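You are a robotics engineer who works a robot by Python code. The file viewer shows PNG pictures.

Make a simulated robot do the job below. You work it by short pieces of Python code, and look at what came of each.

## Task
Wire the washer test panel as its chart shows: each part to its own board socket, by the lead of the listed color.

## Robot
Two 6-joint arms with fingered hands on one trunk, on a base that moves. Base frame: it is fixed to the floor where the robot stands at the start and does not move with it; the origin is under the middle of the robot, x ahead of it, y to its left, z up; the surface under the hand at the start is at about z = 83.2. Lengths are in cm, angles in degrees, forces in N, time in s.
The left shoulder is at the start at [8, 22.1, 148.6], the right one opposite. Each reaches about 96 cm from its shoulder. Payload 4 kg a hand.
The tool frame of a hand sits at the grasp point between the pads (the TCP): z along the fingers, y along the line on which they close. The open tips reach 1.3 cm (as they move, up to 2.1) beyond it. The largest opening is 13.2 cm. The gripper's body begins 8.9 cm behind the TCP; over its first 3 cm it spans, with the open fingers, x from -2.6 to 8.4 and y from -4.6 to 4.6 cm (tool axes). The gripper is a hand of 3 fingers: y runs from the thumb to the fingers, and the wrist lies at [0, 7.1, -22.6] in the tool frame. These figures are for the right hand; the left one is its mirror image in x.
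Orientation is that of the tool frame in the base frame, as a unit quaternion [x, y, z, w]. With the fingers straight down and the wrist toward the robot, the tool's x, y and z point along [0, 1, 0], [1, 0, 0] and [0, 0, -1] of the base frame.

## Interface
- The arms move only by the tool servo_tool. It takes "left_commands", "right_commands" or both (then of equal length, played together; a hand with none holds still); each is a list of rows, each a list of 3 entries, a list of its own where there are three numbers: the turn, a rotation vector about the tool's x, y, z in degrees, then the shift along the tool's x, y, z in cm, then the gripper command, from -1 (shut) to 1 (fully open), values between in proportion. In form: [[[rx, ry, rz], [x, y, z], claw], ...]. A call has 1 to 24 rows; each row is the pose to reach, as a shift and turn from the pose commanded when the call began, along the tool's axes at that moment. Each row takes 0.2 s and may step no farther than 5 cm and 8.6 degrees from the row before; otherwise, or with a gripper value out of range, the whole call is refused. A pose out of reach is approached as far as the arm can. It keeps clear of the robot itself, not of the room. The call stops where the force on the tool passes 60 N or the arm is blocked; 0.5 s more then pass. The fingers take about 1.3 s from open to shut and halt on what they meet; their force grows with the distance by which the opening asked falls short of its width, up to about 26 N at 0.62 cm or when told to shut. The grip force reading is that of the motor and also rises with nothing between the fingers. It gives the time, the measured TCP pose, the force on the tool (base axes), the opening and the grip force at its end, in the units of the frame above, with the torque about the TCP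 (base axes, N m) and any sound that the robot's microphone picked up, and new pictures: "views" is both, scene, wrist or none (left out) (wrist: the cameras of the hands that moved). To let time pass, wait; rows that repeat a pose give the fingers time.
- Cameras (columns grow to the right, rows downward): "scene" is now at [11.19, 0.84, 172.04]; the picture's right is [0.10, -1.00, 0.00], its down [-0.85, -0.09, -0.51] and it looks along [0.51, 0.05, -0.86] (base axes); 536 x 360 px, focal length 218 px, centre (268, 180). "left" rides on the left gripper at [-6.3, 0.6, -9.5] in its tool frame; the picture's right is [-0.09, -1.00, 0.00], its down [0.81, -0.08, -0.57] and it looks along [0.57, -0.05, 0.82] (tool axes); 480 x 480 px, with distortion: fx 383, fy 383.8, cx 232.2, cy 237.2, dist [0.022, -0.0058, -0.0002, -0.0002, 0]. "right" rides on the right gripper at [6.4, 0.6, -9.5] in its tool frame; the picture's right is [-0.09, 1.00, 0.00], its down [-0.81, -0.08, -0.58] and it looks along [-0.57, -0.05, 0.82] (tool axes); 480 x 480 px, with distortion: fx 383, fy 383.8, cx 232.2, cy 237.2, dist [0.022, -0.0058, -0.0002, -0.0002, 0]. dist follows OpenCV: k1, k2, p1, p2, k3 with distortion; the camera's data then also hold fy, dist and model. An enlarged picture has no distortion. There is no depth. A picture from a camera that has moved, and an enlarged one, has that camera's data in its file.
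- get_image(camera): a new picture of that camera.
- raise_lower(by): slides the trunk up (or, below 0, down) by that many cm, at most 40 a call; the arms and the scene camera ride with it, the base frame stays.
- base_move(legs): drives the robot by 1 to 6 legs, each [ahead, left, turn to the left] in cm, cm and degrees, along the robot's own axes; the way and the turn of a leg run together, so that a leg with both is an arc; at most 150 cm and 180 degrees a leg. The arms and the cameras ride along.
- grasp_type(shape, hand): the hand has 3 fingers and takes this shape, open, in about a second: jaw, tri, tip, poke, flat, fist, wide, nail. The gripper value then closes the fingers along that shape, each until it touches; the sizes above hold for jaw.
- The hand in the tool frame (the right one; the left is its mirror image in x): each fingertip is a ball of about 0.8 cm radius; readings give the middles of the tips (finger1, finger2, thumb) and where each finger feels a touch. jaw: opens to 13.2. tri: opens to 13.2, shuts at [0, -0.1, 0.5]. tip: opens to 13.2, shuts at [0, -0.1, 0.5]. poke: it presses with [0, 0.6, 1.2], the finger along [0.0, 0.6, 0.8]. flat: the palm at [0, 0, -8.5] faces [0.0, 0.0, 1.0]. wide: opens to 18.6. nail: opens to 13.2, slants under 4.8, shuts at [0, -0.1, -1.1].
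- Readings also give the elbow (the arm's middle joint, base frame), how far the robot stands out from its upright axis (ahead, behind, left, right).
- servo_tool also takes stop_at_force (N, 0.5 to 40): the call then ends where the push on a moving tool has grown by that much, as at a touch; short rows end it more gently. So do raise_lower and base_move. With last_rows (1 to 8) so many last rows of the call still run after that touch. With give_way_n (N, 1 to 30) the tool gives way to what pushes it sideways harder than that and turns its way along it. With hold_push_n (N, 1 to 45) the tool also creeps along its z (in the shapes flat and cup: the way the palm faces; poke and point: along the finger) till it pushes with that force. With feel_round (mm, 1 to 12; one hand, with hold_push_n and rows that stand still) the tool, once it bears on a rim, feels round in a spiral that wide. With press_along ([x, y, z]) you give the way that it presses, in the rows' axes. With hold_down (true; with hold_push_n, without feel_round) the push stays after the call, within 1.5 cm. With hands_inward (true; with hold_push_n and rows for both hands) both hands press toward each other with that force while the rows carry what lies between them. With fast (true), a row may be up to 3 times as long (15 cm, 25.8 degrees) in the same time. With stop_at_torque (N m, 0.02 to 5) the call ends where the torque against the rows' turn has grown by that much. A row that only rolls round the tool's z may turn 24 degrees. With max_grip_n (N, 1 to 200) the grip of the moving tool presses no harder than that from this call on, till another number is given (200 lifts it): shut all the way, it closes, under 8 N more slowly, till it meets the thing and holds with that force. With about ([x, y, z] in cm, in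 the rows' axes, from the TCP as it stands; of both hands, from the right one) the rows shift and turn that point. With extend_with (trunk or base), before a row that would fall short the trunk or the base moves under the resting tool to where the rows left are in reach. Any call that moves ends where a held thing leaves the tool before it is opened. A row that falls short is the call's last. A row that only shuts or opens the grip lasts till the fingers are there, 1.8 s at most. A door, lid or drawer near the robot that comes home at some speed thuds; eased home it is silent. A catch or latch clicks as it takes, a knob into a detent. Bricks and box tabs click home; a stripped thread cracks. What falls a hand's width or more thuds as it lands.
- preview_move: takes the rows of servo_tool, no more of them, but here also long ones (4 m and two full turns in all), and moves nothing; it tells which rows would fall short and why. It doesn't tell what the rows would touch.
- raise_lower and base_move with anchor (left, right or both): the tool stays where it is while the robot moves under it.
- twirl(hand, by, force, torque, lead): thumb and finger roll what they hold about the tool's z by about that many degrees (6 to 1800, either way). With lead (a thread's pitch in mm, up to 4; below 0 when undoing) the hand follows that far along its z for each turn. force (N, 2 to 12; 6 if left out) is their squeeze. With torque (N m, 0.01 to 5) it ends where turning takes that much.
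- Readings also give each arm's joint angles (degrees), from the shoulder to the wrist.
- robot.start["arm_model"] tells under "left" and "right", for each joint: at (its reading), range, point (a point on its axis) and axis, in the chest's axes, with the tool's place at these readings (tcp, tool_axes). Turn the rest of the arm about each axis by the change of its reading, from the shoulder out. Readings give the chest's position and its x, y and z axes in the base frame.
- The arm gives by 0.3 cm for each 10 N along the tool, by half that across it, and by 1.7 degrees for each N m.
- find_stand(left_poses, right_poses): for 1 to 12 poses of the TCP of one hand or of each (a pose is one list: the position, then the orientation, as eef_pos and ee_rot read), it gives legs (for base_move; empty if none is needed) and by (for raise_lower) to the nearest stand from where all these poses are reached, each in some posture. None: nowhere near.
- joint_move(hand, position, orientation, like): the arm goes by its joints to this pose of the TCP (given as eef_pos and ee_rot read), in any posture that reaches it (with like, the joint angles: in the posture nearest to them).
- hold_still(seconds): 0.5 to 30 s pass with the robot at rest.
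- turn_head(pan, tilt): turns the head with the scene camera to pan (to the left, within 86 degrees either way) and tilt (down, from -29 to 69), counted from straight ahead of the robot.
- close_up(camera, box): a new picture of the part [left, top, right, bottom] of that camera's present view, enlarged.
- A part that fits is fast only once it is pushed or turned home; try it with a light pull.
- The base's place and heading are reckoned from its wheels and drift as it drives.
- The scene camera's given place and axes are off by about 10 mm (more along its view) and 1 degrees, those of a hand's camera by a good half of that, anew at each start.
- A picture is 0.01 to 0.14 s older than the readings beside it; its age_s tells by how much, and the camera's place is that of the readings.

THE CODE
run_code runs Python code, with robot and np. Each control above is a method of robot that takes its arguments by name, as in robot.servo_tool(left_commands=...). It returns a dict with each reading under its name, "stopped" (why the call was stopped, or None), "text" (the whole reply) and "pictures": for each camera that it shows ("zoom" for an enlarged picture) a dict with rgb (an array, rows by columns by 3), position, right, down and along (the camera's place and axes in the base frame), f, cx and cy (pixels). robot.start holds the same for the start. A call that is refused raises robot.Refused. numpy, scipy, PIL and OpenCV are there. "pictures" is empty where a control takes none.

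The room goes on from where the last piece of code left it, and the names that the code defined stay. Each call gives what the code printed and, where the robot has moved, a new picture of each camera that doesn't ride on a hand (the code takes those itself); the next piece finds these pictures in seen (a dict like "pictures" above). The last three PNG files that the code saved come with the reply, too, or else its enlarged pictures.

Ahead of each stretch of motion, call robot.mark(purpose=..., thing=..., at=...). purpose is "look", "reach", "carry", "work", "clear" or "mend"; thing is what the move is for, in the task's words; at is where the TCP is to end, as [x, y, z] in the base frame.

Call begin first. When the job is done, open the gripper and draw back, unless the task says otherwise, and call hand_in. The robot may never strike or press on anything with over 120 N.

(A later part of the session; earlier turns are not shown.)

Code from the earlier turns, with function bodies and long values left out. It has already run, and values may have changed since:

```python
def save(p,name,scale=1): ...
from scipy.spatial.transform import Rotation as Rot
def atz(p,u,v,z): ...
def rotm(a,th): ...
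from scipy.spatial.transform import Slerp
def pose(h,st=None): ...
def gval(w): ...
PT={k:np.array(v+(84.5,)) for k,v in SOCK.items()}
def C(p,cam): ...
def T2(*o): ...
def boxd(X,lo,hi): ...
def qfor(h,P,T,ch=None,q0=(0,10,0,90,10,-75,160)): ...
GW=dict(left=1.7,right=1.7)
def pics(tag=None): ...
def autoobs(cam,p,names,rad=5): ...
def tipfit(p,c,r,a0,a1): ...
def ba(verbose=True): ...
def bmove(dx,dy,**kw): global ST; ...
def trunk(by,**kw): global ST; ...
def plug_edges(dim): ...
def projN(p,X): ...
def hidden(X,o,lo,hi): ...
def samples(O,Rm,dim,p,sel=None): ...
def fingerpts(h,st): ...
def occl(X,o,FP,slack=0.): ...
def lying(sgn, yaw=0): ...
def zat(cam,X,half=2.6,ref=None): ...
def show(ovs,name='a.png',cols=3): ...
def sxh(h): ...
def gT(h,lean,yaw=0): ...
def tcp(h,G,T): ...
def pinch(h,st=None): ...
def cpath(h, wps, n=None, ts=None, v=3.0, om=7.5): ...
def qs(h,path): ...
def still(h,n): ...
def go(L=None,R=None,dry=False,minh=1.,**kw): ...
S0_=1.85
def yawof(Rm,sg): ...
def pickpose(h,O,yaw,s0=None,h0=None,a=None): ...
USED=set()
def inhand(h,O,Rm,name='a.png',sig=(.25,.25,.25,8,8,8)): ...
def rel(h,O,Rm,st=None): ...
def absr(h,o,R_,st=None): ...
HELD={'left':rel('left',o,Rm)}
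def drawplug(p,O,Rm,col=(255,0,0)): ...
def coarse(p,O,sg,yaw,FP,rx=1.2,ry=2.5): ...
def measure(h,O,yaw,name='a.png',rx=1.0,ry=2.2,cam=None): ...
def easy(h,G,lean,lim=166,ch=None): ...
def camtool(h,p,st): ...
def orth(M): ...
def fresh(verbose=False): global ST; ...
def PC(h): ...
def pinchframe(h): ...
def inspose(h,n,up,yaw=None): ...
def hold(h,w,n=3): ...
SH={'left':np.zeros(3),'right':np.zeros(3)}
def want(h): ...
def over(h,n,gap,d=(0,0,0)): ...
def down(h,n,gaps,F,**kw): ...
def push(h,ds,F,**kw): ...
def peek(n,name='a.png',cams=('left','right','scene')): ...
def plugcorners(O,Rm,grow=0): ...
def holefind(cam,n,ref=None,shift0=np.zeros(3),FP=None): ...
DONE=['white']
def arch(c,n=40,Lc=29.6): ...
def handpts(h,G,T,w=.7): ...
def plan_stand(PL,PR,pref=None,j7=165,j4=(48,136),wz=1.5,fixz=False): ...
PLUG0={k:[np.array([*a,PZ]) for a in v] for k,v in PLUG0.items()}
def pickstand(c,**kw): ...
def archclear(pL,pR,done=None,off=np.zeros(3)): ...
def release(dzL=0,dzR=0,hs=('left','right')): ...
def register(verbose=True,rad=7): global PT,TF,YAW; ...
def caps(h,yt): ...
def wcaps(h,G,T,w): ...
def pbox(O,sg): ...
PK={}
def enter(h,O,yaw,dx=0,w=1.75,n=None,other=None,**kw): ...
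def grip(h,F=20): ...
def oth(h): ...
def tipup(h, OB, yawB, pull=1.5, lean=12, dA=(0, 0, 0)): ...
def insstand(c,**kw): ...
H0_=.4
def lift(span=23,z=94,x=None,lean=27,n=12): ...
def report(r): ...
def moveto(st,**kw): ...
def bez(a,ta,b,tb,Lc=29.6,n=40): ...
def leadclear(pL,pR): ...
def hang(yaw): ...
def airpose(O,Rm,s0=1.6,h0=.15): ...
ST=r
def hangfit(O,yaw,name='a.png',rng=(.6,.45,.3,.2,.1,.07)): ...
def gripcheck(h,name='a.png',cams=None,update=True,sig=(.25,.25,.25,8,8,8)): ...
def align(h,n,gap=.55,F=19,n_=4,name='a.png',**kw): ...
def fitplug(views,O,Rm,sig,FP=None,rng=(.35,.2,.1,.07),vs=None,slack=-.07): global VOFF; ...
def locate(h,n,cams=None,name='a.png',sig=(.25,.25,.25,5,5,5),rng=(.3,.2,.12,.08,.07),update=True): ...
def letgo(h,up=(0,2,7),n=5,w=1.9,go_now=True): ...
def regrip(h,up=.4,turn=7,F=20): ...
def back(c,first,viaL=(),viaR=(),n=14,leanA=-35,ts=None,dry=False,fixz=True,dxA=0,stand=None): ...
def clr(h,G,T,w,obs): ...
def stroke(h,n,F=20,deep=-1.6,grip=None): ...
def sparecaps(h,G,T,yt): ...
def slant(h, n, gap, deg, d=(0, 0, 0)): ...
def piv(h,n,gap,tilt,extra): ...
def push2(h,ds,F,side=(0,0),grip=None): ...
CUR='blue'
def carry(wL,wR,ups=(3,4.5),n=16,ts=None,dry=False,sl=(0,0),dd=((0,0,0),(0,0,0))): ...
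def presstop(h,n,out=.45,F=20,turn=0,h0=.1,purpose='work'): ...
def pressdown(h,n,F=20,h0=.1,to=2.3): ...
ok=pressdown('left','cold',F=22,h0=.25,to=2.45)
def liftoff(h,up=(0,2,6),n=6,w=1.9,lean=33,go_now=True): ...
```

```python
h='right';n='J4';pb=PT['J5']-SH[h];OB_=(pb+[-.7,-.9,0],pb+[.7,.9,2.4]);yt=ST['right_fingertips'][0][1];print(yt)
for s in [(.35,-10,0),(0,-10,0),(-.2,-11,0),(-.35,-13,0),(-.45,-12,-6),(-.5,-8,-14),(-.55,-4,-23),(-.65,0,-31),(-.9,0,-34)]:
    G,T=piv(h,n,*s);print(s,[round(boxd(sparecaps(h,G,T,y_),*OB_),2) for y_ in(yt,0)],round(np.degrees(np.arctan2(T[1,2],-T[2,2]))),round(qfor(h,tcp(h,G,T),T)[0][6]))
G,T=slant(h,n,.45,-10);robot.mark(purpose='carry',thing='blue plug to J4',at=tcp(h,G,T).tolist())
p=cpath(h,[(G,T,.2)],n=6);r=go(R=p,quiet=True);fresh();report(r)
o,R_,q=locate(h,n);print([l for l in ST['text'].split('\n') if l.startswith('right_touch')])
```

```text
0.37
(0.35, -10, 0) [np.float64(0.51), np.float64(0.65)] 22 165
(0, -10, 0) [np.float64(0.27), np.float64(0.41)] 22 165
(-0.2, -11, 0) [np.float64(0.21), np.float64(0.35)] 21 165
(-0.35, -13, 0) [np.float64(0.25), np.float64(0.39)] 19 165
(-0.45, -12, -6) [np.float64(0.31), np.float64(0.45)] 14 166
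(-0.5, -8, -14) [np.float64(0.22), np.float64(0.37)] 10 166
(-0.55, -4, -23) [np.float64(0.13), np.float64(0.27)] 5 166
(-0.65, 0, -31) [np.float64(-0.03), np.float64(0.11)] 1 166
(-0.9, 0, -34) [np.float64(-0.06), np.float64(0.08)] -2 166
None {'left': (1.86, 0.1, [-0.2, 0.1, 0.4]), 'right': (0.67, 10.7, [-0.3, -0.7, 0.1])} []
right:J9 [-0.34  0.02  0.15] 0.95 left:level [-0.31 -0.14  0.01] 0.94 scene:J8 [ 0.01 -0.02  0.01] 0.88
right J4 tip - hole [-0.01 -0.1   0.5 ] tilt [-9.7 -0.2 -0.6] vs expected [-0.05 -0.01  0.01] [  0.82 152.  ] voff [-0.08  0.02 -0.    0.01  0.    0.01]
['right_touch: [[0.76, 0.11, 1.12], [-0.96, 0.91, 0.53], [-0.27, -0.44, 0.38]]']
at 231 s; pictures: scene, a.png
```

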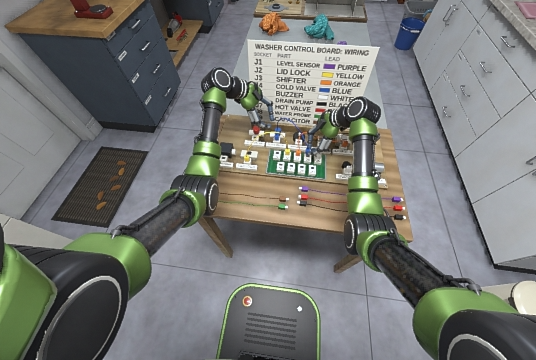

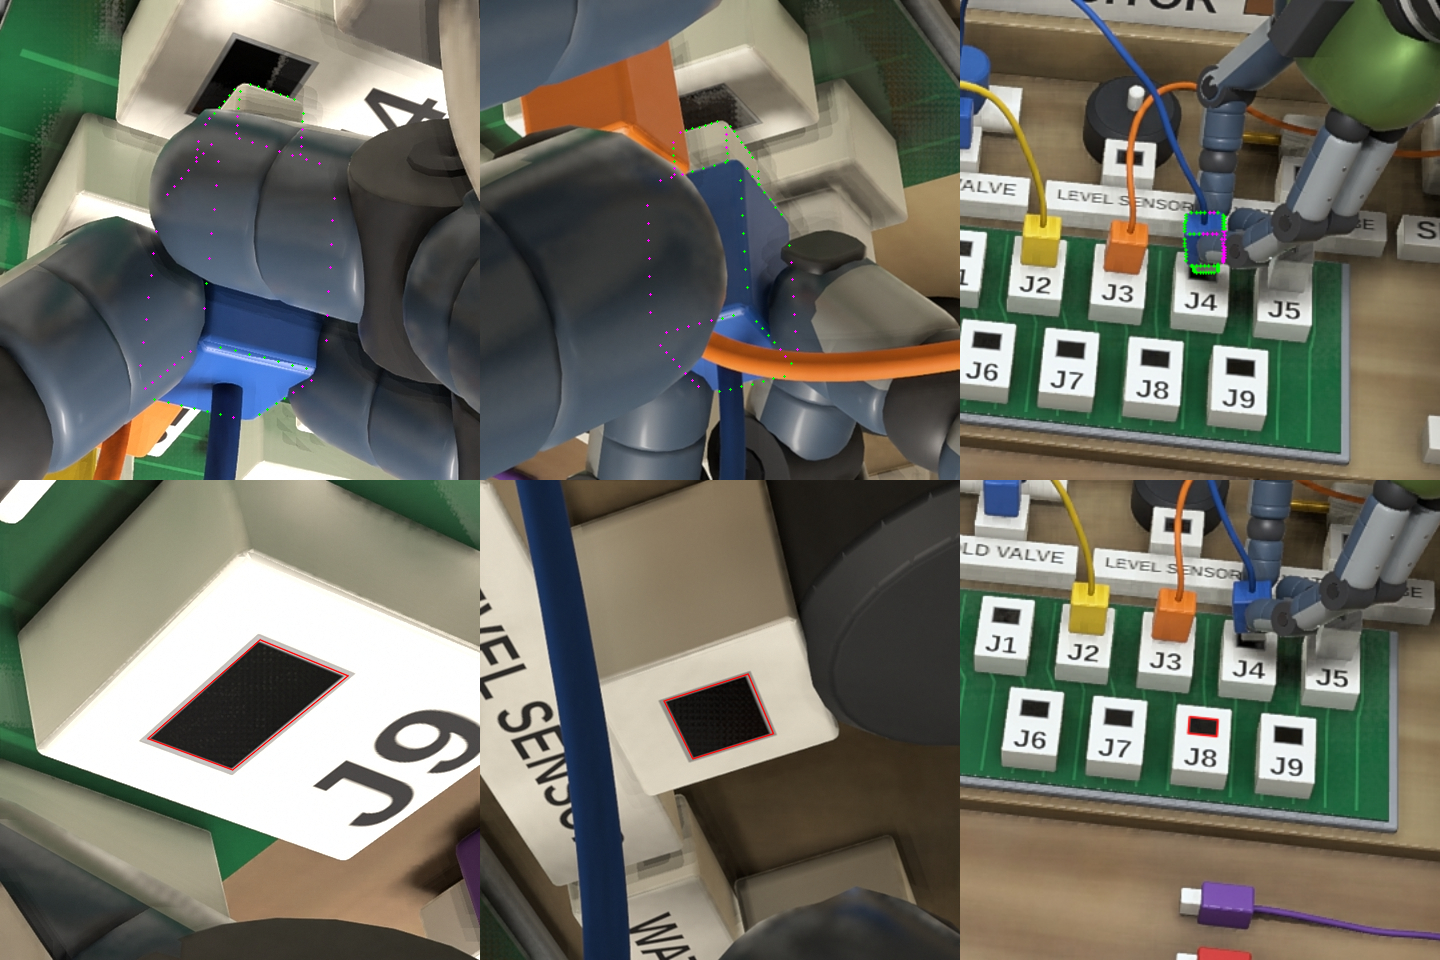

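```python
robot.mark(purpose='work',thing='blue plug into J4',at=tcp(h,*over(h,n,-.9)).tolist())
def rows(h,n,seq): return [(tcp(h,*piv(h,n,*s)),piv(h,n,*s)[1],gval(GW[h])) for s in seq]
r=go(R=rows(h,n,[(.25,-10,0),(0,-10,0),(-.2,-11,0),(-.4,-13,0)]),quiet=True,stop_at_force=7);fresh();report(r)
tl=[l for l in ST['text'].split('\n') if l.startswith('right_touch')];print(tl)
O,Rm=absr(h,*HELD[h]);tip=O+SH[h]-.9*Rm[:,0]-PT[n];print(tip)
if not r['stopped'] and tip[2]<-.12:
    r=go(R=rows(h,n,[(-.5,-12,-6),(-.55,-8,-14),(-.6,-4,-23),(-.7,0,-31),(-.9,0,-34)]),quiet=True,stop_at_force=12,max_grip_n=17);fresh();report(r)
    print([l for l in ST['text'].split('\n') if l.startswith('right_touch')],r['right_fingertips'])
    HELD[h]=rel(h,PT[n]-SH[h]+[0,0.05,.45],rotm([1,0,0],np.radians(-2))@want(h))
o,R_,q=locate(h,n)
O,Rm=absr(h,*HELD[h]);P,T=pose(h);print('tips',[(Rm.T@(P+T@np.array(t)-O)).round(2).tolist() for t in ST[h+'_fingertips']])
```

```text
None {'left': (1.86, 0.1, [0.6, 0.0, 0.7]), 'right': (0.72, 11.5, [-0.9, -0.8, 6.4])} []
['right_touch: [[0.7, 0.11, 1.08], [-0.87, 0.94, 0.46], [-0.32, -0.34, 0.37]]']
[-0.03  0.04 -0.27]
None {'left': (1.86, 0.1, [0.2, 0.2, -0.2]), 'right': (0.66, 16.9, [1.2, 1.5, 5.6])} []
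['right_touch: [-, [-0.9, 1.06, 0.54], [-0.11, -0.1, 0.19]]'] [[1.16, 0.07, 0.2], [-1.21, 1.36, 0.62], [0.0, -0.64, 0.11]]
right:J9 [-0.35 -0.03  0.14] 0.83 left:level [-0.29 -0.15  0.  ] 0.93 scene:J8 [ 0.02 -0.01  0.02] 0.87
right J4 tip - hole [-0.05 -0.02 -0.41] tilt [-3.7 -1.5 -3.5] vs expected [-0.07  0.04  0.05] [  0.73 117.  ] voff [ 0.02  0.    0.01 -0.01 -0.   -0.  ]
tips [[1.56, 1.75, 1.31], [1.67, 0.49, -1.11], [1.67, 0.4, 1.28]]
at 234 s; pictures: scene, a.png
```

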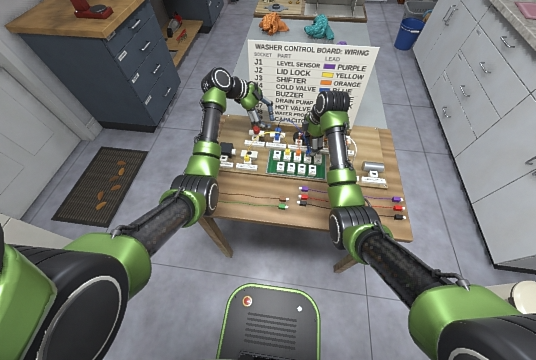

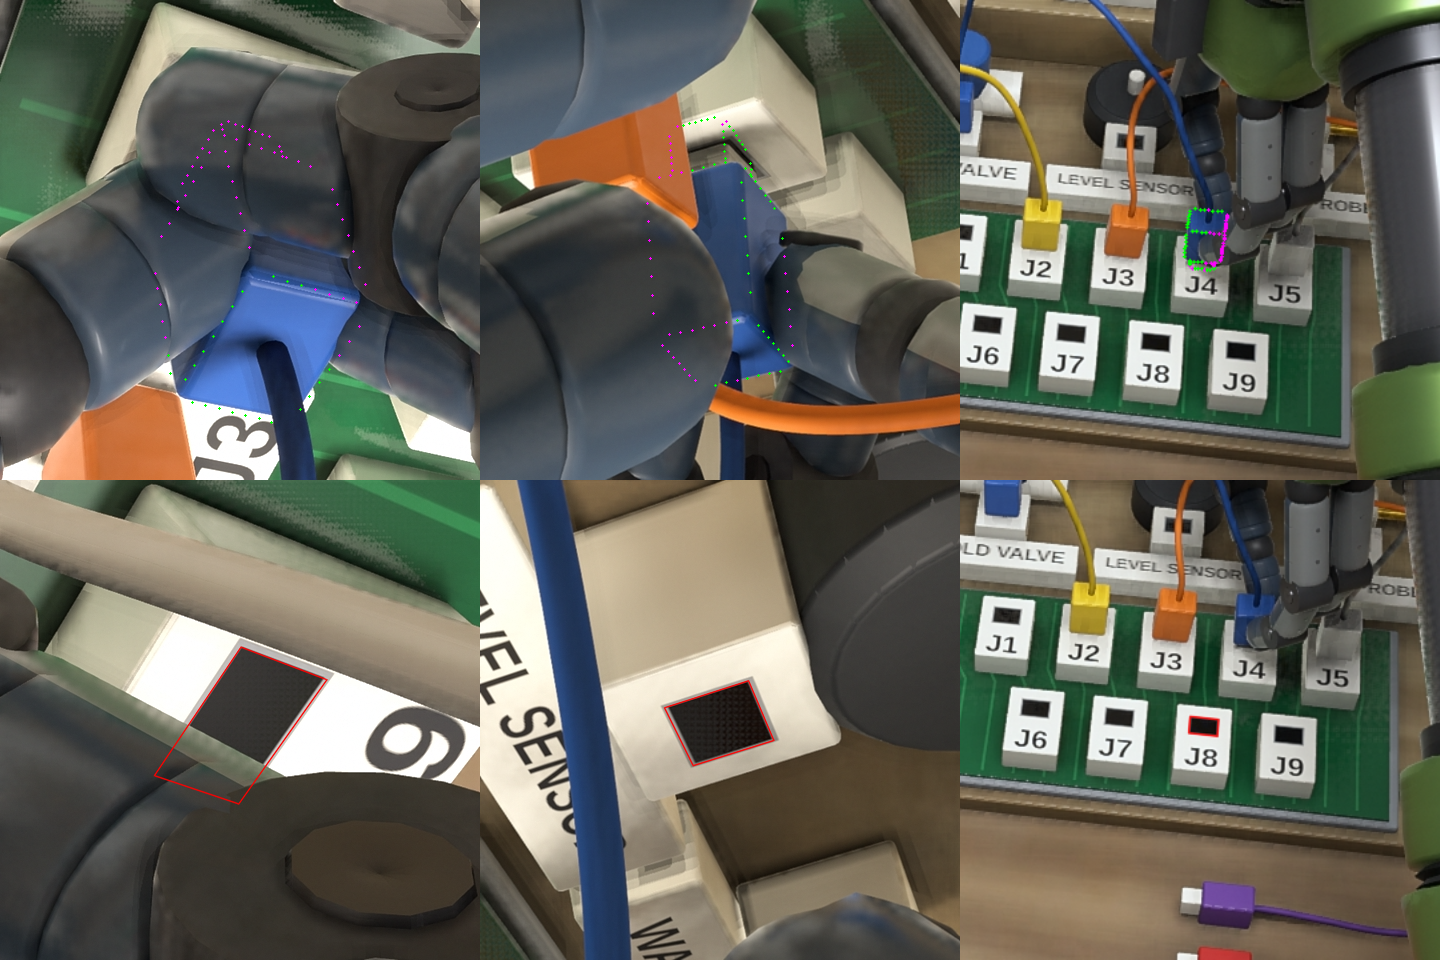

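```python
ok=push2('right',[.25,.5,.75,1.0,1.2],17,side=(0,-.1),grip=20);print(ok);peek('J4')
```

```text
None {'left': (1.86, 0.0, [1.2, -0.1, -0.1]), 'right': (0.68, 19.9, [-0.1, 1.4, 14.7])} ['heard: snap']
moved [ 0.   -0.16 -0.62] ['right_touch: [[1.56, 2.05, -0.32], [-1.02, 1.06, 0.46], [-0.08, -0.1, 0.08]]']
True
at 236 s; pictures: scene, a.png
```

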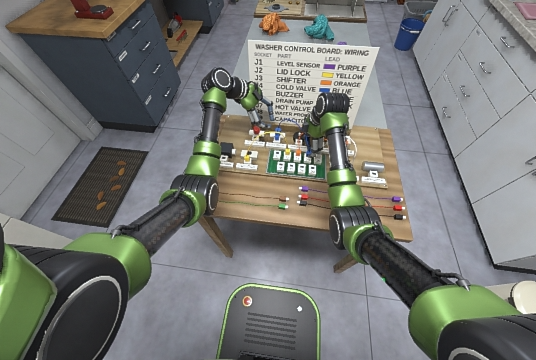

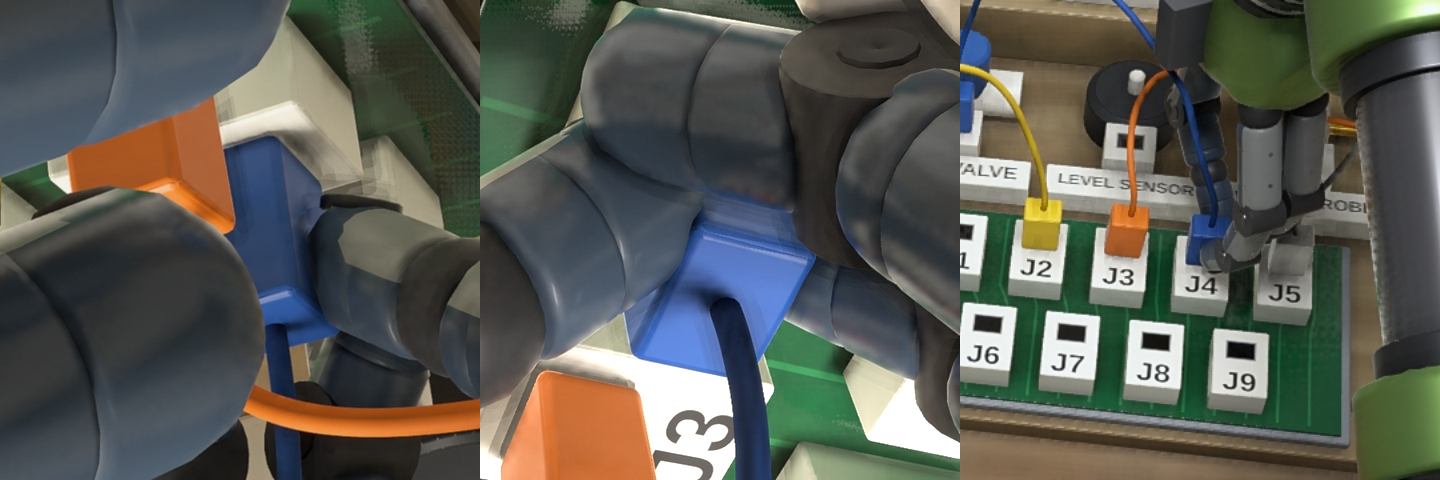

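```python
USED.add('J4')
def letgo(h,up=(0,2,7),n=5,w=1.9,go_now=True,lean=33):
    sg=1 if h=='left' else -1;P,T=pose(h);F=np.array(ST[h+'_contact_force']);c=np.array([F[0]*.03,F[1]*.03,F[2]*.06]);g=P+T@PC(h)
    path=[(P+c*.8,T,gval(.8)),(P+c+[0,0,.2],T,gval(1.5)),(P+c+[0,0,.45],T,gval(1.6)),(P+c+[0,sg*.2,1.2],T,gval(1.7))]
    e=g+np.array(up)*[1,sg,1];Te,y=easy(h,e,sg*lean);a=g+[0,sg*.2,1.2];sl=Slerp([0,1],Rot.from_matrix([T,Te]))
    for i in range(1,n+1):
        s=i/n;Ti=sl(s**1.5).as_matrix();path.append((tcp(h,a+(e-a)*np.array([s*s,s,s]),Ti)+c,Ti,gval(w)))
    HELD.pop(h,None)
    if not go_now: return path
    robot.mark(purpose='clear',thing=f'{CUR} plug',at=tcp(h,e,Te).tolist())
    r=go(**{h[0].upper():path},quiet=True);fresh();report(r)
letgo('right',up=(0,2,9),n=6,lean=18);DONE.append('blue')
z=robot.close_up(camera='scene',box=[225,110,365,204])['pictures']['zoom'];save(z,'c.png',2)
a,b=pics(); show([np.asarray(a['rgb']).astype('uint8'),np.asarray(b['rgb']).astype('uint8')],'b.png')
CUR='purple';st=pickstand(CUR,fixz=True);print(pinch('left'),pinch('right'));insstand(CUR,fixz=True)
for h_,i,sg in(('left',0,1),('right',1,-1)):
    for pull in(0,1.5):
        G,T,Rm=pickpose(h_,TF(PLUG0['purple'][i])-[0,sg*pull,0],0);print(h_,pull,clr(h_,G,T,1.75,{'red':pbox(TF(PLUG0['red'][i]),sg),'panel':((58.1,-45,82),(80,40,83.3)),'blk':((59.3,-5,82),(63,12,85.64))}))
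```

```text
n=10 hands 11.8 chart 5.5 span 18.9-20.0 | right step [1.3 5. ] J4 77..90 J6>-89 J7<166 
None {'left': (1.86, 0.0, [0.0, -0.1, -0.3]), 'right': (1.93, 0.1, [-0.6, -0.2, -0.2])} []
stand [  2.06 -15.05 130.78] J7 [163. 164.] J4 [91. 91.]
[73.81 14.88 94.99] [67.46 -2.68 96.01]
stand [  1.66   6.53 130.78] J7 [161. 165. 158. 162.] J4 [80. 84. 61. 65.]
left 0 {'red': (-0.22, 'pinch'), 'panel': (0.18, 'thumb'), 'blk': (0.33, 'thumb')}
left 1.5 {'red': (0.54, 'pinch'), 'panel': (0.18, 'thumb'), 'blk': (0.95, 'thumb')}
right 0 {'red': (-0.22, 'pinch'), 'panel': (0.47, 'thumb'), 'blk': (14.48, 'body')}
right 1.5 {'red': (0.46, 'pinch'), 'panel': (0.47, 'thumb'), 'blk': (13.1, 'body')}
at 238 s; pictures: scene, c.png, b.png
```

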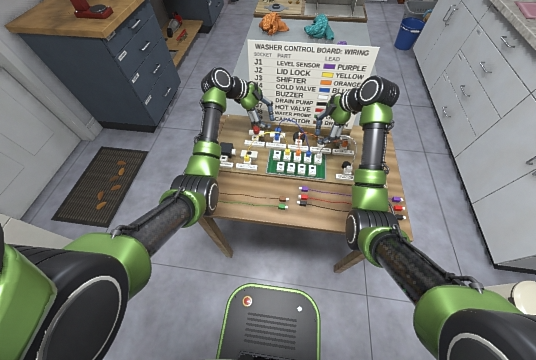

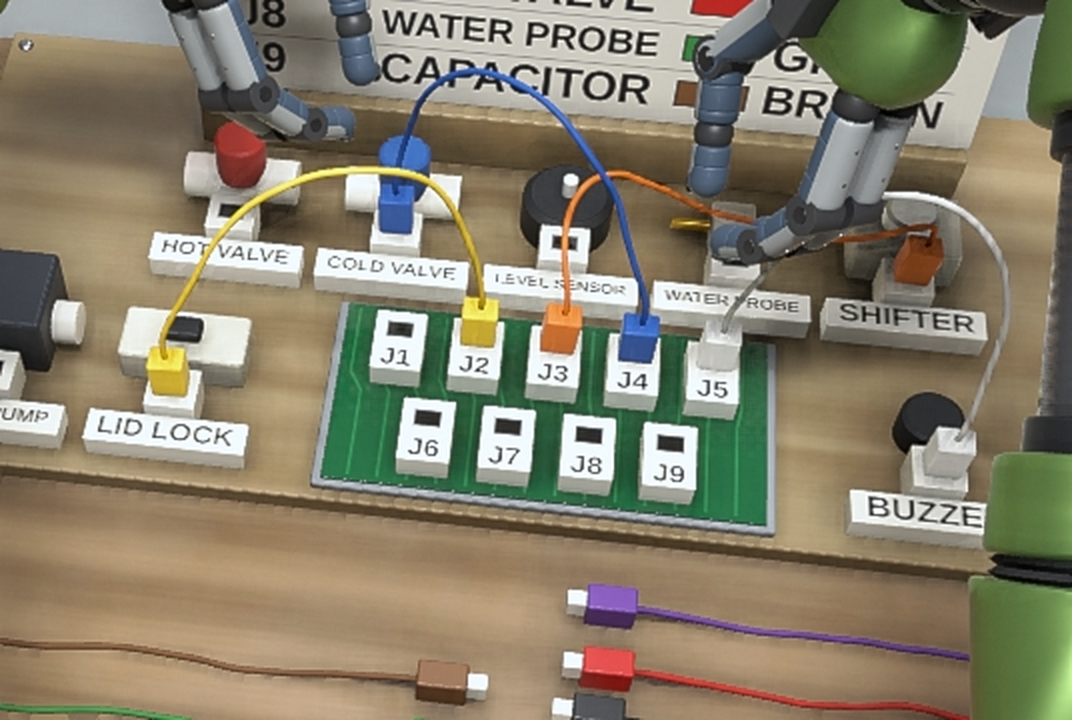

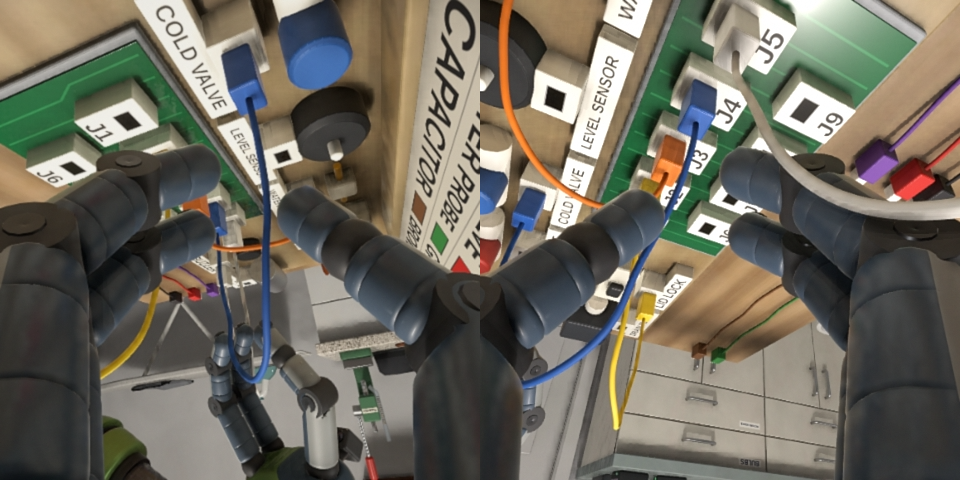

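```python
st=np.array([2.06,-15.3,130.78])
for kw in (dict(viaL=[((72.5,17,102),25),((60,19,101.5),20)],viaR=[((66,-2.5,101),15),((58,-5,100),5)],ts={'left':[.25,.62,1],'right':[.22,.55,1]}),):
    try: back(CUR,'right',leanA=-25,n=18,stand=st,dry=True,**kw)
    except Exception as e: print(e)
```

```text
arches [('left', (np.float64(2.3), 'yellow', 9)), ('right', (np.float64(-0.2), 'white', 0))]
arches [('left', (np.float64(6.1), 'yellow', 0)), ('right', (np.float64(5.8), 'white', 0))]
arches [('left', (np.float64(6.8), 'yellow', 0)), ('right', (np.float64(3.4), 'white', 0))]
arches [('left', (np.float64(7.5), 'yellow', 0)), ('right', (np.float64(5.9), 'white', 0))]
arches [('left', (np.float64(8.9), 'white', 0)), ('right', (9, None, None))]
n=18 hands 14.9 chart 6.0 span 20.2-29.1 | left step [2.4 4.6] J4 73..122 J6>-106 J7<166 | right step [1.8 4.9] J4 91..119 J6>-108 J7<166
at 238 s; pictures: none, as the robot has not moved
```

```python
robot.mark(purpose='reach',thing='purple lead, right plug',at=tcp('right',*pickpose('right',TF(PLUG0[CUR][1]),0)[:2]).tolist())
back(CUR,'right',leanA=-25,n=18,stand=st,**kw)
moveto(st); register(rad=10)
a,b=pics(); show([np.asarray(a['rgb']).astype('uint8'),np.asarray(b['rgb']).astype('uint8')],'b.png')
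print(pinch('left'),pinch('right'))
oA,yA,q=measure('right',TF(PLUG0[CUR][1]),0,rx=.8,ry=1)
oB,yB,q=measure('left',TF(PLUG0[CUR][0]),0,rx=.8,ry=1,name='c.png')
```

```text
arches [('left', (np.float64(2.3), 'yellow', 9)), ('right', (np.float64(-0.2), 'white', 0))]
arches [('left', (np.float64(6.1), 'yellow', 0)), ('right', (np.float64(5.8), 'white', 0))]
arches [('left', (np.float64(6.8), 'yellow', 0)), ('right', (np.float64(3.4), 'white', 0))]
arches [('left', (np.float64(7.5), 'yellow', 0)), ('right', (np.float64(5.9), 'white', 0))]
arches [('left', (np.float64(8.9), 'white', 0)), ('right', (9, None, None))]
n=18 hands 14.9 chart 6.0 span 20.2-29.1 | left step [2.4 4.6] J4 73..122 J6>-106 J7<166 | right step [1.8 4.9] J4 91..119 J6>-108 J7<166 
None {'left': (1.86, 0.0, [0.1, -0.4, -0.2]), 'right': (1.93, 0.0, [-0.1, -0.4, 0.1])} []
base [1.78, -14.39, 0.1] None
register [-0.27 -1.18 -0.96] ['J9', 'drain', 'water'] res 0.012 0.06
[52.64 -0.06 93.34] [ 52.81 -28.26  91.46]
right plug [ 53.06 -33.22  82.9 ] yaw -0.5 [ 0.95 92.  ]
left plug [53.58  1.24 82.9 ] yaw -0.9 [  0.89 101.  ]
at 245 s; pictures: scene, b.png, a.png, c.png
```

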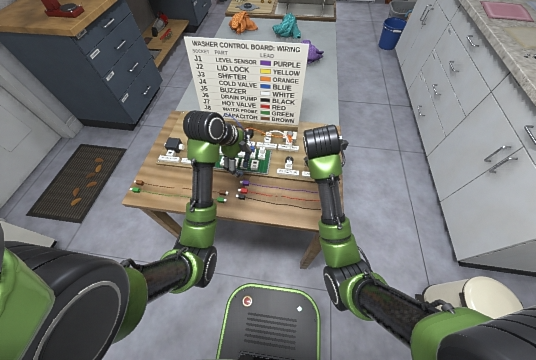

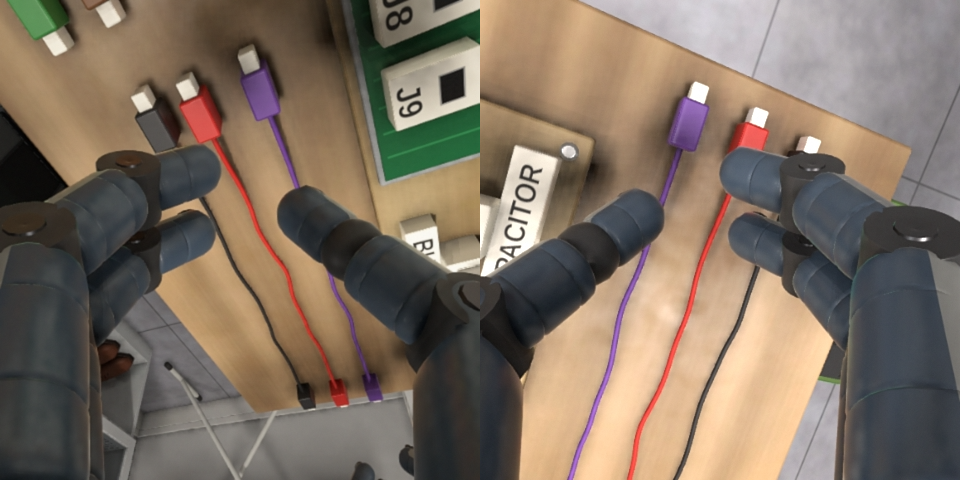

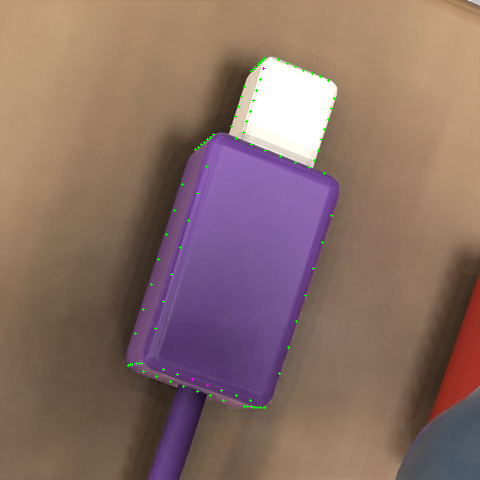

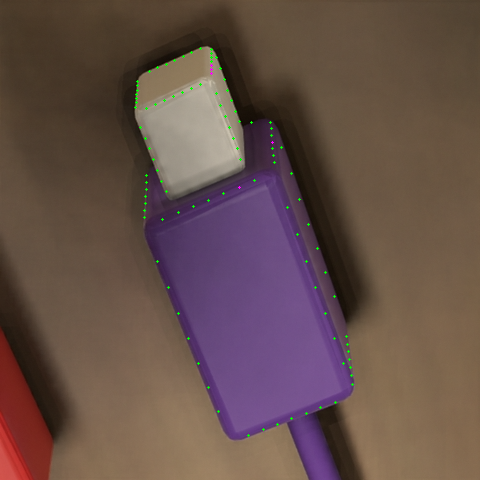

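```python
q=C(b,'right');cn=atz(q,115,140,83.2);lb=atz(q,80,157,84.0);print(cn,lb)
G,T,Rm=pickpose('right',oA,yA);print(clr('right',G,T,1.75,{'panel':((cn[0],cn[1],82),(80,40,83.2)),'label':((lb[0],lb[1],82),(lb[0]+2,-15,84.))}))
enter('right',oA,yA,dx=.12,w=1.75)
```

```text
[ 57.22 -29.85  83.2 ] [ 58.44 -28.59  84.  ]
{'panel': (0.02, 'thumb'), 'label': (0.08, 'thumb')}
n=8 hands 5.0 chart 22.7 span 29.3-33.3 | right step [2.  9.3] J4 92..109 J6>-98 J7<163 NOT OK
Traceback (most recent call last):
  File "code135", line 3, in <module>
    enter('right',oA,yA,dx=.12,w=1.75)
    ~~~~~^^^^^^^^^^^^^^^^^^^^^^^^^^^^^
  File "code53", line 7, in enter
    r=go(**A,quiet=True);fresh();print('entered',h,r['stopped'],'F',r[h+'_contact_force'],[l for l in r['text'].split('\n') if l.startswith(h+'_touch')])
  File "code28", line 40, in go
    if not ok: raise RuntimeError('path refused')
               ^^^^^^^^^^^^^^^^^^^^^^^^^^^^^^^^^^
RuntimeError: path refused
at 245 s; pictures: none, as the robot has not moved
```

```python
enter('right',oA,yA+2,dx=0,w=1.75,n=9)
```

```text
n=9 hands 5.3 chart 23.0 span 29.2-33.2 | right step [1.7 8. ] J4 93..110 J6>-99 J7<162 
entered right None F [-10.5, 3.6, 2.7] ['right_touch: [-, -, [0.54, -5.5, -4.14]]']
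right plug [ 53.1  -33.33  82.9 ] yaw 0.0 [ 0.96 80.  ]
pinch - wanted [-0.23  0.43  0.05]
at 247 s; pictures: scene, a.png
```

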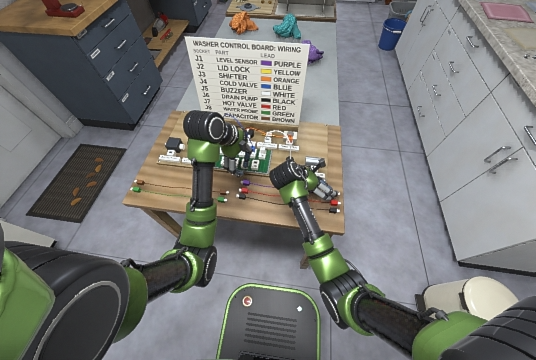

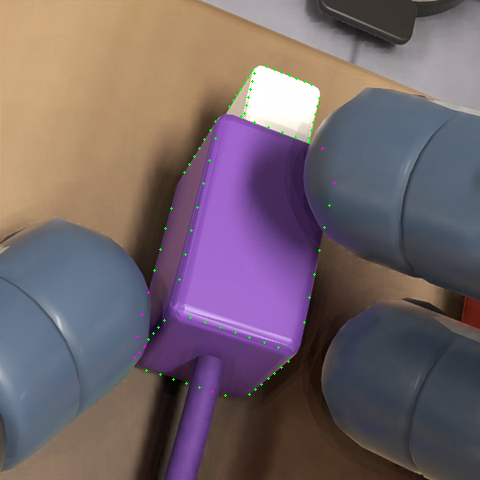

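```python
h='right';Gc,Tc,_=pickpose(h,oA,yA+2);Pc=tcp(h,Gc,Tc)
def setcmd(h,P,T):
    global ST;ST=dict(ST);ST[h+'_eef_pos']=np.array(P).tolist();ST[h+'_ee_rot']=Rot.from_matrix(T).as_quat().tolist()
print(pose(h)[0]-Pc,np.degrees(Rot.from_matrix(pose(h)[1]@Tc.T).as_rotvec()))
setcmd(h,Pc,Tc);o,yw,q,_=PK[h]
G,_,Rm=pickpose(h,o,yw);T=gT(h,55,6.5);G=G+[-.12,0,.03]
r=go(R=cpath(h,[(G,T,1.55)],n=2),quiet=True);fresh();report(r);print([l for l in r['text'].split('\n') if l.startswith(h+'_touch')])
o,yw,q=measure(h,o,yw,ry=0);print(pinch(h)-pickpose(h,o,yw)[0])
```

```text
[-0.15  0.32  0.06] [-0.1  -0.21  0.87]
None {'left': (1.86, 0.0, [-0.2, -0.2, 0.2]), 'right': (1.68, 0.0, [-1.6, -0.5, 1.2])} []
['right_touch: [-, -, [-0.47, -2.02, 1.53]]']
right plug [ 53.   -33.27  82.9 ] yaw 0.2 [ 0.92 71.  ]
[-0.02  0.08  0.15]
at 248 s; pictures: scene, a.png
```

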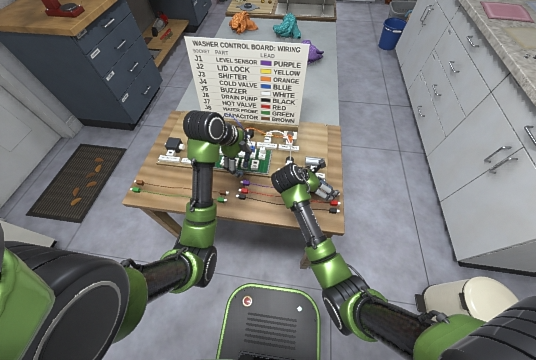

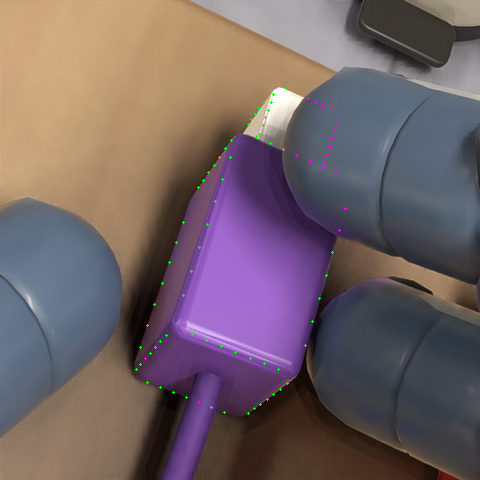

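```python
G=pickpose(h,o,yw)[0]+[0,-.03,-.03];o2=G-lying(-1,6)@[S0_,H0_,0];PK[h]=(o2,6,q,{})
grip('right',11)
gripcheck('right',name='b.png',cams=('right',))
oB,yB,qB=tipup('right',oB,yB,pull=1.8,dA=(-2.5,-.4,.8))
a,b=pics(); show([np.asarray(a['rgb']).astype('uint8'),np.asarray(b['rgb']).astype('uint8')],'c.png')
```

```text
grip right w 1.0 gf 4.9 [[1.14, 1.01, 0.35], [-1.15, 1.27, 0.5], [-0.03, -1.2, 0.36]] ['right_touch: [[0.66, 0.81, 1.29], [-0.81, 0.85, 0.54], [-0.43, -0.55, 0.3]]']
right [ 0.86 57.  ] turn [-0.1 -2.1  0.6] tips [[0.82, 2.02, 0.04], [1.82, 0.41, -1.29], [1.94, 0.26, 1.42]] a 55.6
n=11 hands 8.6 chart 23.6 span 28.3-32.9 | left step [0.9 6.8] J4 103..121 J6>-100 J7<165 | right step [0.9 7.9] J4 100..120 J6>-92 J7<161 
tipup None w 0.96 gf 5.3 ['right_touch: [-, [-0.81, 0.75, 0.47], [-0.44, -0.57, 0.35]]']
left plug [53.46 -0.41 82.9 ] yaw -5.3 [ 0.94 95.  ]
at 253 s; pictures: scene, b.png, a.png, c.png
```

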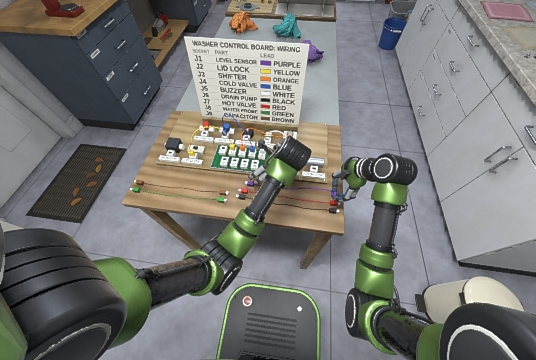

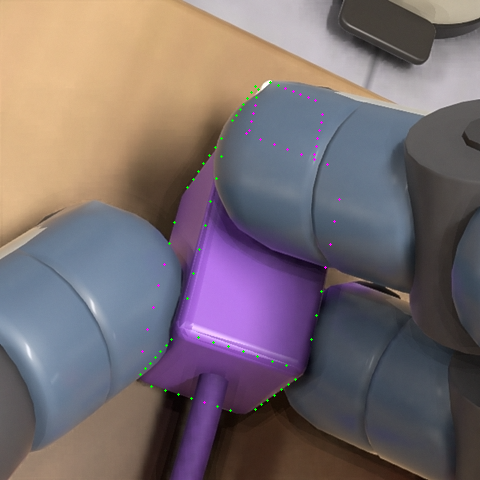

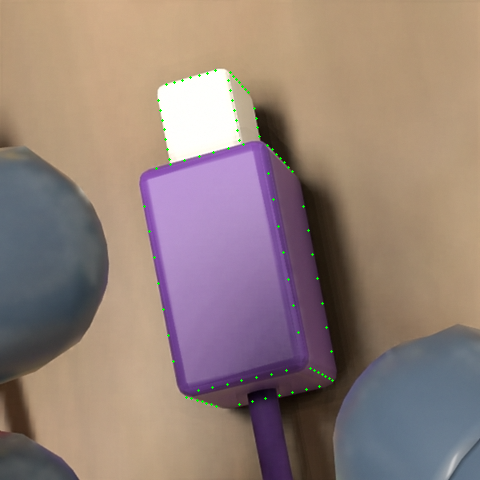

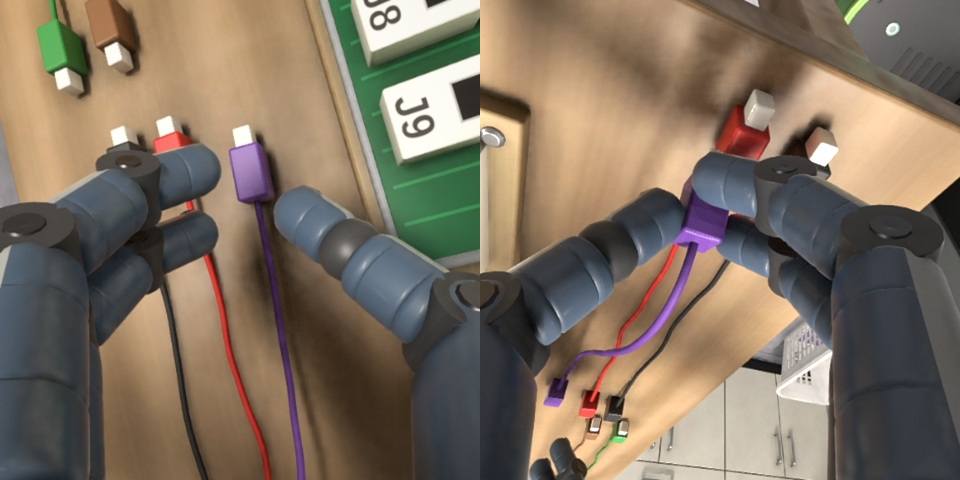

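```python
_caps=caps
def caps(h,yt):
    o=_caps(h,yt);o['thumb']=np.vstack([o['thumb'],[[0,-4.1-.4*(yt-1.3),-4.2,1.35]]]);return o
q=C(a,'left');e1=atz(q,345,170,83.2);e2=atz(q,380,228,83.6);j9=atz(q,397,163,85.64);print(e1,e2,j9)
G,T,Rm=pickpose('left',oB,yB);print(clr('left',G,T,1.75,{'panel':((e1[0],-40,82),(80,40,83.2)),'board':((e2[0],-7,82),(80,15,83.6)),'j9':((j9[0],j9[1],82),(64,15,85.64))}))
enter('left',oB,yB,w=1.75)
```

```text
[57.21 -2.73 83.2 ] [57.81 -5.42 83.6 ] [58.78 -3.44 85.64]
{'panel': (0.01, 'thumb'), 'board': (-0.29, 'thumb'), 'j9': (1.89, 'thumb')}
entered left None F [-6.5, -4.7, 10.1] ['left_touch: [-, -, [0.47, -5.36, -3.65]]']
left plug [53.48 -0.56 82.9 ] yaw -4.6 [ 0.94 86.  ]
pinch - wanted [-0.13 -0.29  0.21]
at 255 s; pictures: scene, a.png
```

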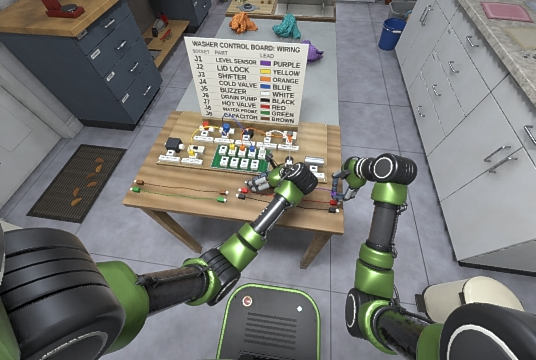

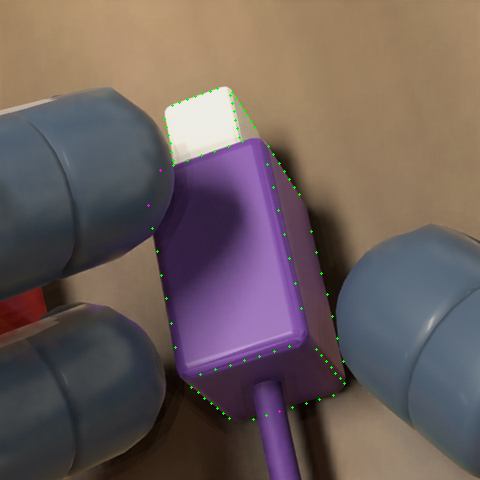

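```python
h='left';Gc,Tc,_=pickpose(h,oB,yB);Pc=tcp(h,Gc,Tc)
print(pose(h)[0]-Pc,np.degrees(Rot.from_matrix(pose(h)[1]@Tc.T).as_rotvec()))
setcmd(h,Pc,Tc);o,yw,q,_=PK[h]
G,_,Rm=pickpose(h,o,yw);T=gT(h,-54,yw-7);G=G+[-.12,0.05,.03]
r=go(L=cpath(h,[(G,T,1.55)],n=2),quiet=True);fresh();report(r);print([l for l in r['text'].split('\n') if l.startswith(h+'_touch')])
o,yw,q=measure(h,o,yw,ry=0);print(pinch(h)-pickpose(h,o,yw)[0])
```

```text
[-0.1  -0.44  0.22] [-0.69 -1.09 -0.87]
None {'left': (1.46, 0.0, [0.0, 1.3, 3.2]), 'right': (0.66, 5.3, [0.3, 0.5, 1.2])} []
['left_touch: [-, -, [0.51, -1.71, 1.47]]']
left plug [53.57 -0.64 82.9 ] yaw -3.2 [ 0.94 72.  ]
[-0.14  0.15 -0.15]
at 256 s; pictures: scene, a.png
```

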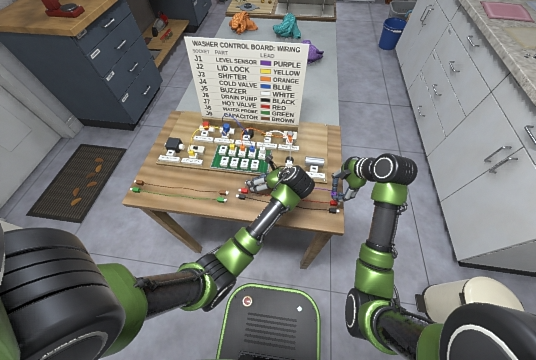

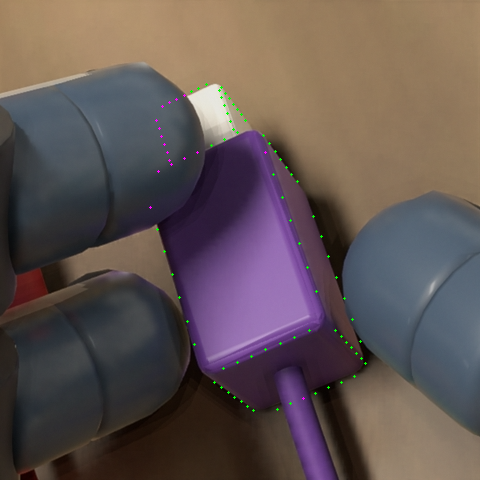

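```python
G=pickpose(h,o,yw)[0]+[-.08,0,.03];o2=G-lying(1,-10)@[S0_,H0_,0];PK[h]=(o2,-10,q,{})
grip('left',11)
gripcheck('left',name='b.png',cams=('left',))
robot.mark(purpose='carry',thing='purple lead to J1 and LEVEL SENSOR',at=tcp('left',*inspose('left','J1',0)).tolist())
lift(span=20,z=99,x=50,n=14)
ov1=gripcheck('left',name=None,cams=('left',));ov2=gripcheck('right',name=None,cams=('right',));show(ov1+ov2,'a.png',cols=2)
print([l for l in ST['text'].split('\n') if '_touch' in l],pinch('left'),pinch('right'));insstand(CUR,fixz=True)
```

```text
grip left w 0.98 gf 10.7 [[-1.26, 0.49, 0.14], [1.24, 1.31, 0.52], [-0.01, -0.98, 0.25]] ['left_touch: [[-0.68, 0.21, 1.18], [0.94, 0.9, 0.41], [0.4, -0.47, 0.29]]']
left [ 0.92 24.  ] turn [3.6 1.3 3.5] tips [[1.09, 1.89, -0.67], [1.82, 0.32, 1.35], [1.9, 0.24, -1.27]] a 58.5
n=14 hands 7.5 chart 23.8 span 20.7-29.3 | left step [1.4 7.9] J4 98..118 J6>-109 J7<165 | right step [1.  2.7] J4 116..121 J6>-109 J7<165 
None {'left': (0.62, 10.6, [-0.3, 0.2, 0.4]), 'right': (0.69, 4.7, [0.1, -0.6, 0.1])} []
left [ 0.94 31.  ] turn [-0.6  0.7  0.5] tips [[1.25, 1.86, -0.81], [1.9, 0.43, 1.34], [1.97, 0.33, -1.27]] a 59.1
right [ 0.84 50.  ] turn [ 0.7  2.6 -1. ] tips [[0.86, 1.93, 0.13], [1.87, 0.29, -1.33], [1.86, 0.3, 1.38]] a 54.3
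['left_touch: [-, [0.89, 0.87, 0.52], [0.31, -0.48, 0.38]]', 'right_touch: [-, [-0.96, 0.8, 0.51], [-0.32, -0.56, 0.33]]'] [50.11 -6.89 98.84] [ 50.07 -27.08  99.03]
stand [  1.56   6.99 130.8 ] J7 [161. 165. 158. 162.] J4 [80. 84. 62. 66.]
at 261 s; pictures: scene, b.png, a.png
```

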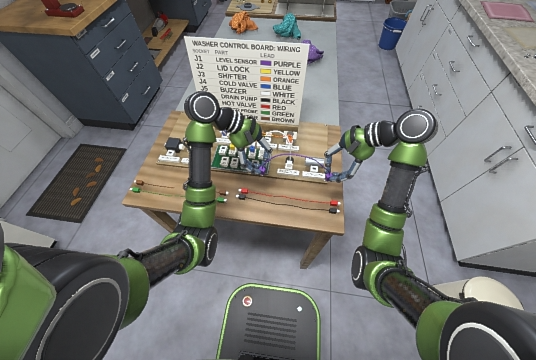

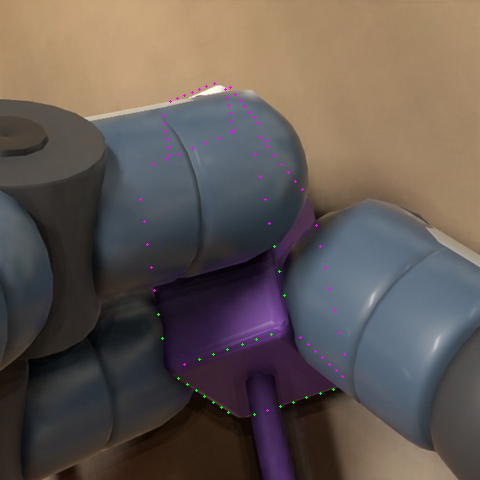

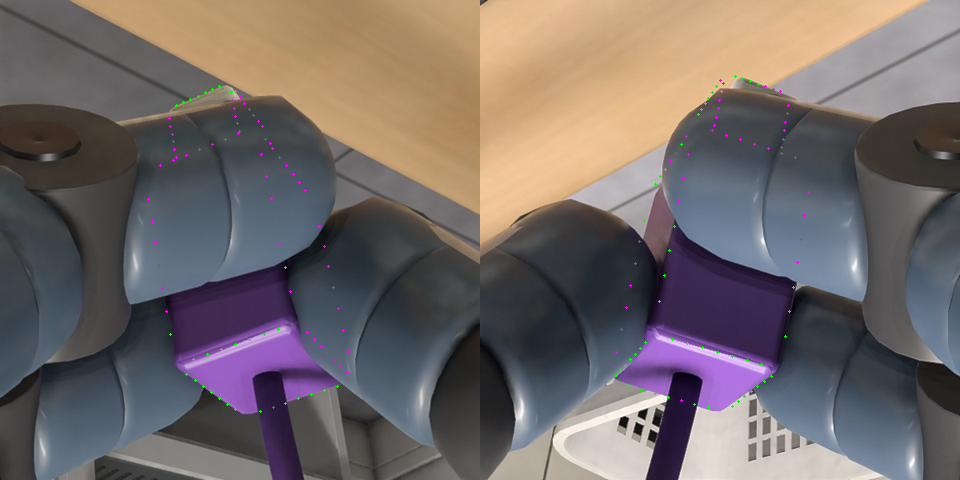

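```python
st=np.array([2.2,7.4,130.8]);moveto(st);register(rad=10);report(ST);print(pinch('left'),pinch('right'))
cw=dict(wL=[(60,15,103),(68.5,14,102),(69.3,13,95.5)],wR=[(60,-3.5,103),(70,-1,103.5),(74.2,2,98.5)],ups=(3,5),n=22,ts=[.27,.52,.78,1],sl=(4,0))
try: carry(dry=True,**cw)
except Exception as e: print(e)
z=robot.close_up(camera='scene',box=[225,110,365,204])['pictures']['zoom'];save(z,'c.png',2)
```

```text
base [2.63, 6.24, -0.1] None
register [-0.31 -1.38 -1.13] ['J6', 'J7', 'J8', 'J9', 'cap', 'drain', 'water'] res 0.012 0.12
None {'left': (0.51, 11.0, [0.1, 0.0, -0.2]), 'right': (0.69, 5.1, [-0.2, 0.7, 0.6])} []
[50.72 13.88 98.64] [50.44 -6.61 98.93]
arches [('left', (np.float64(0.5), 'yellow', 21)), ('right', (np.float64(1.1), 'orange', 21))]
lead 12ye 10ye 9ye 7ye 6ye 5ye 3ye 1ye 1ye 3ye 3ye 4ye 4ye(under) 4ye(under) 4ye 4ye(under) 4ye(under) 4ye(under) 4ye 3ye(under) 3ye(under) 2ye(under)
n=22 hands 8.3 chart 4.9 span 12.3-21.0 | left step [2.  2.6] J4 83..112 J6>-108 J7<166 | right step [2.1 2.9] J4 69..113 J6>-108 J7<167
at 264 s; pictures: scene, c.png
```

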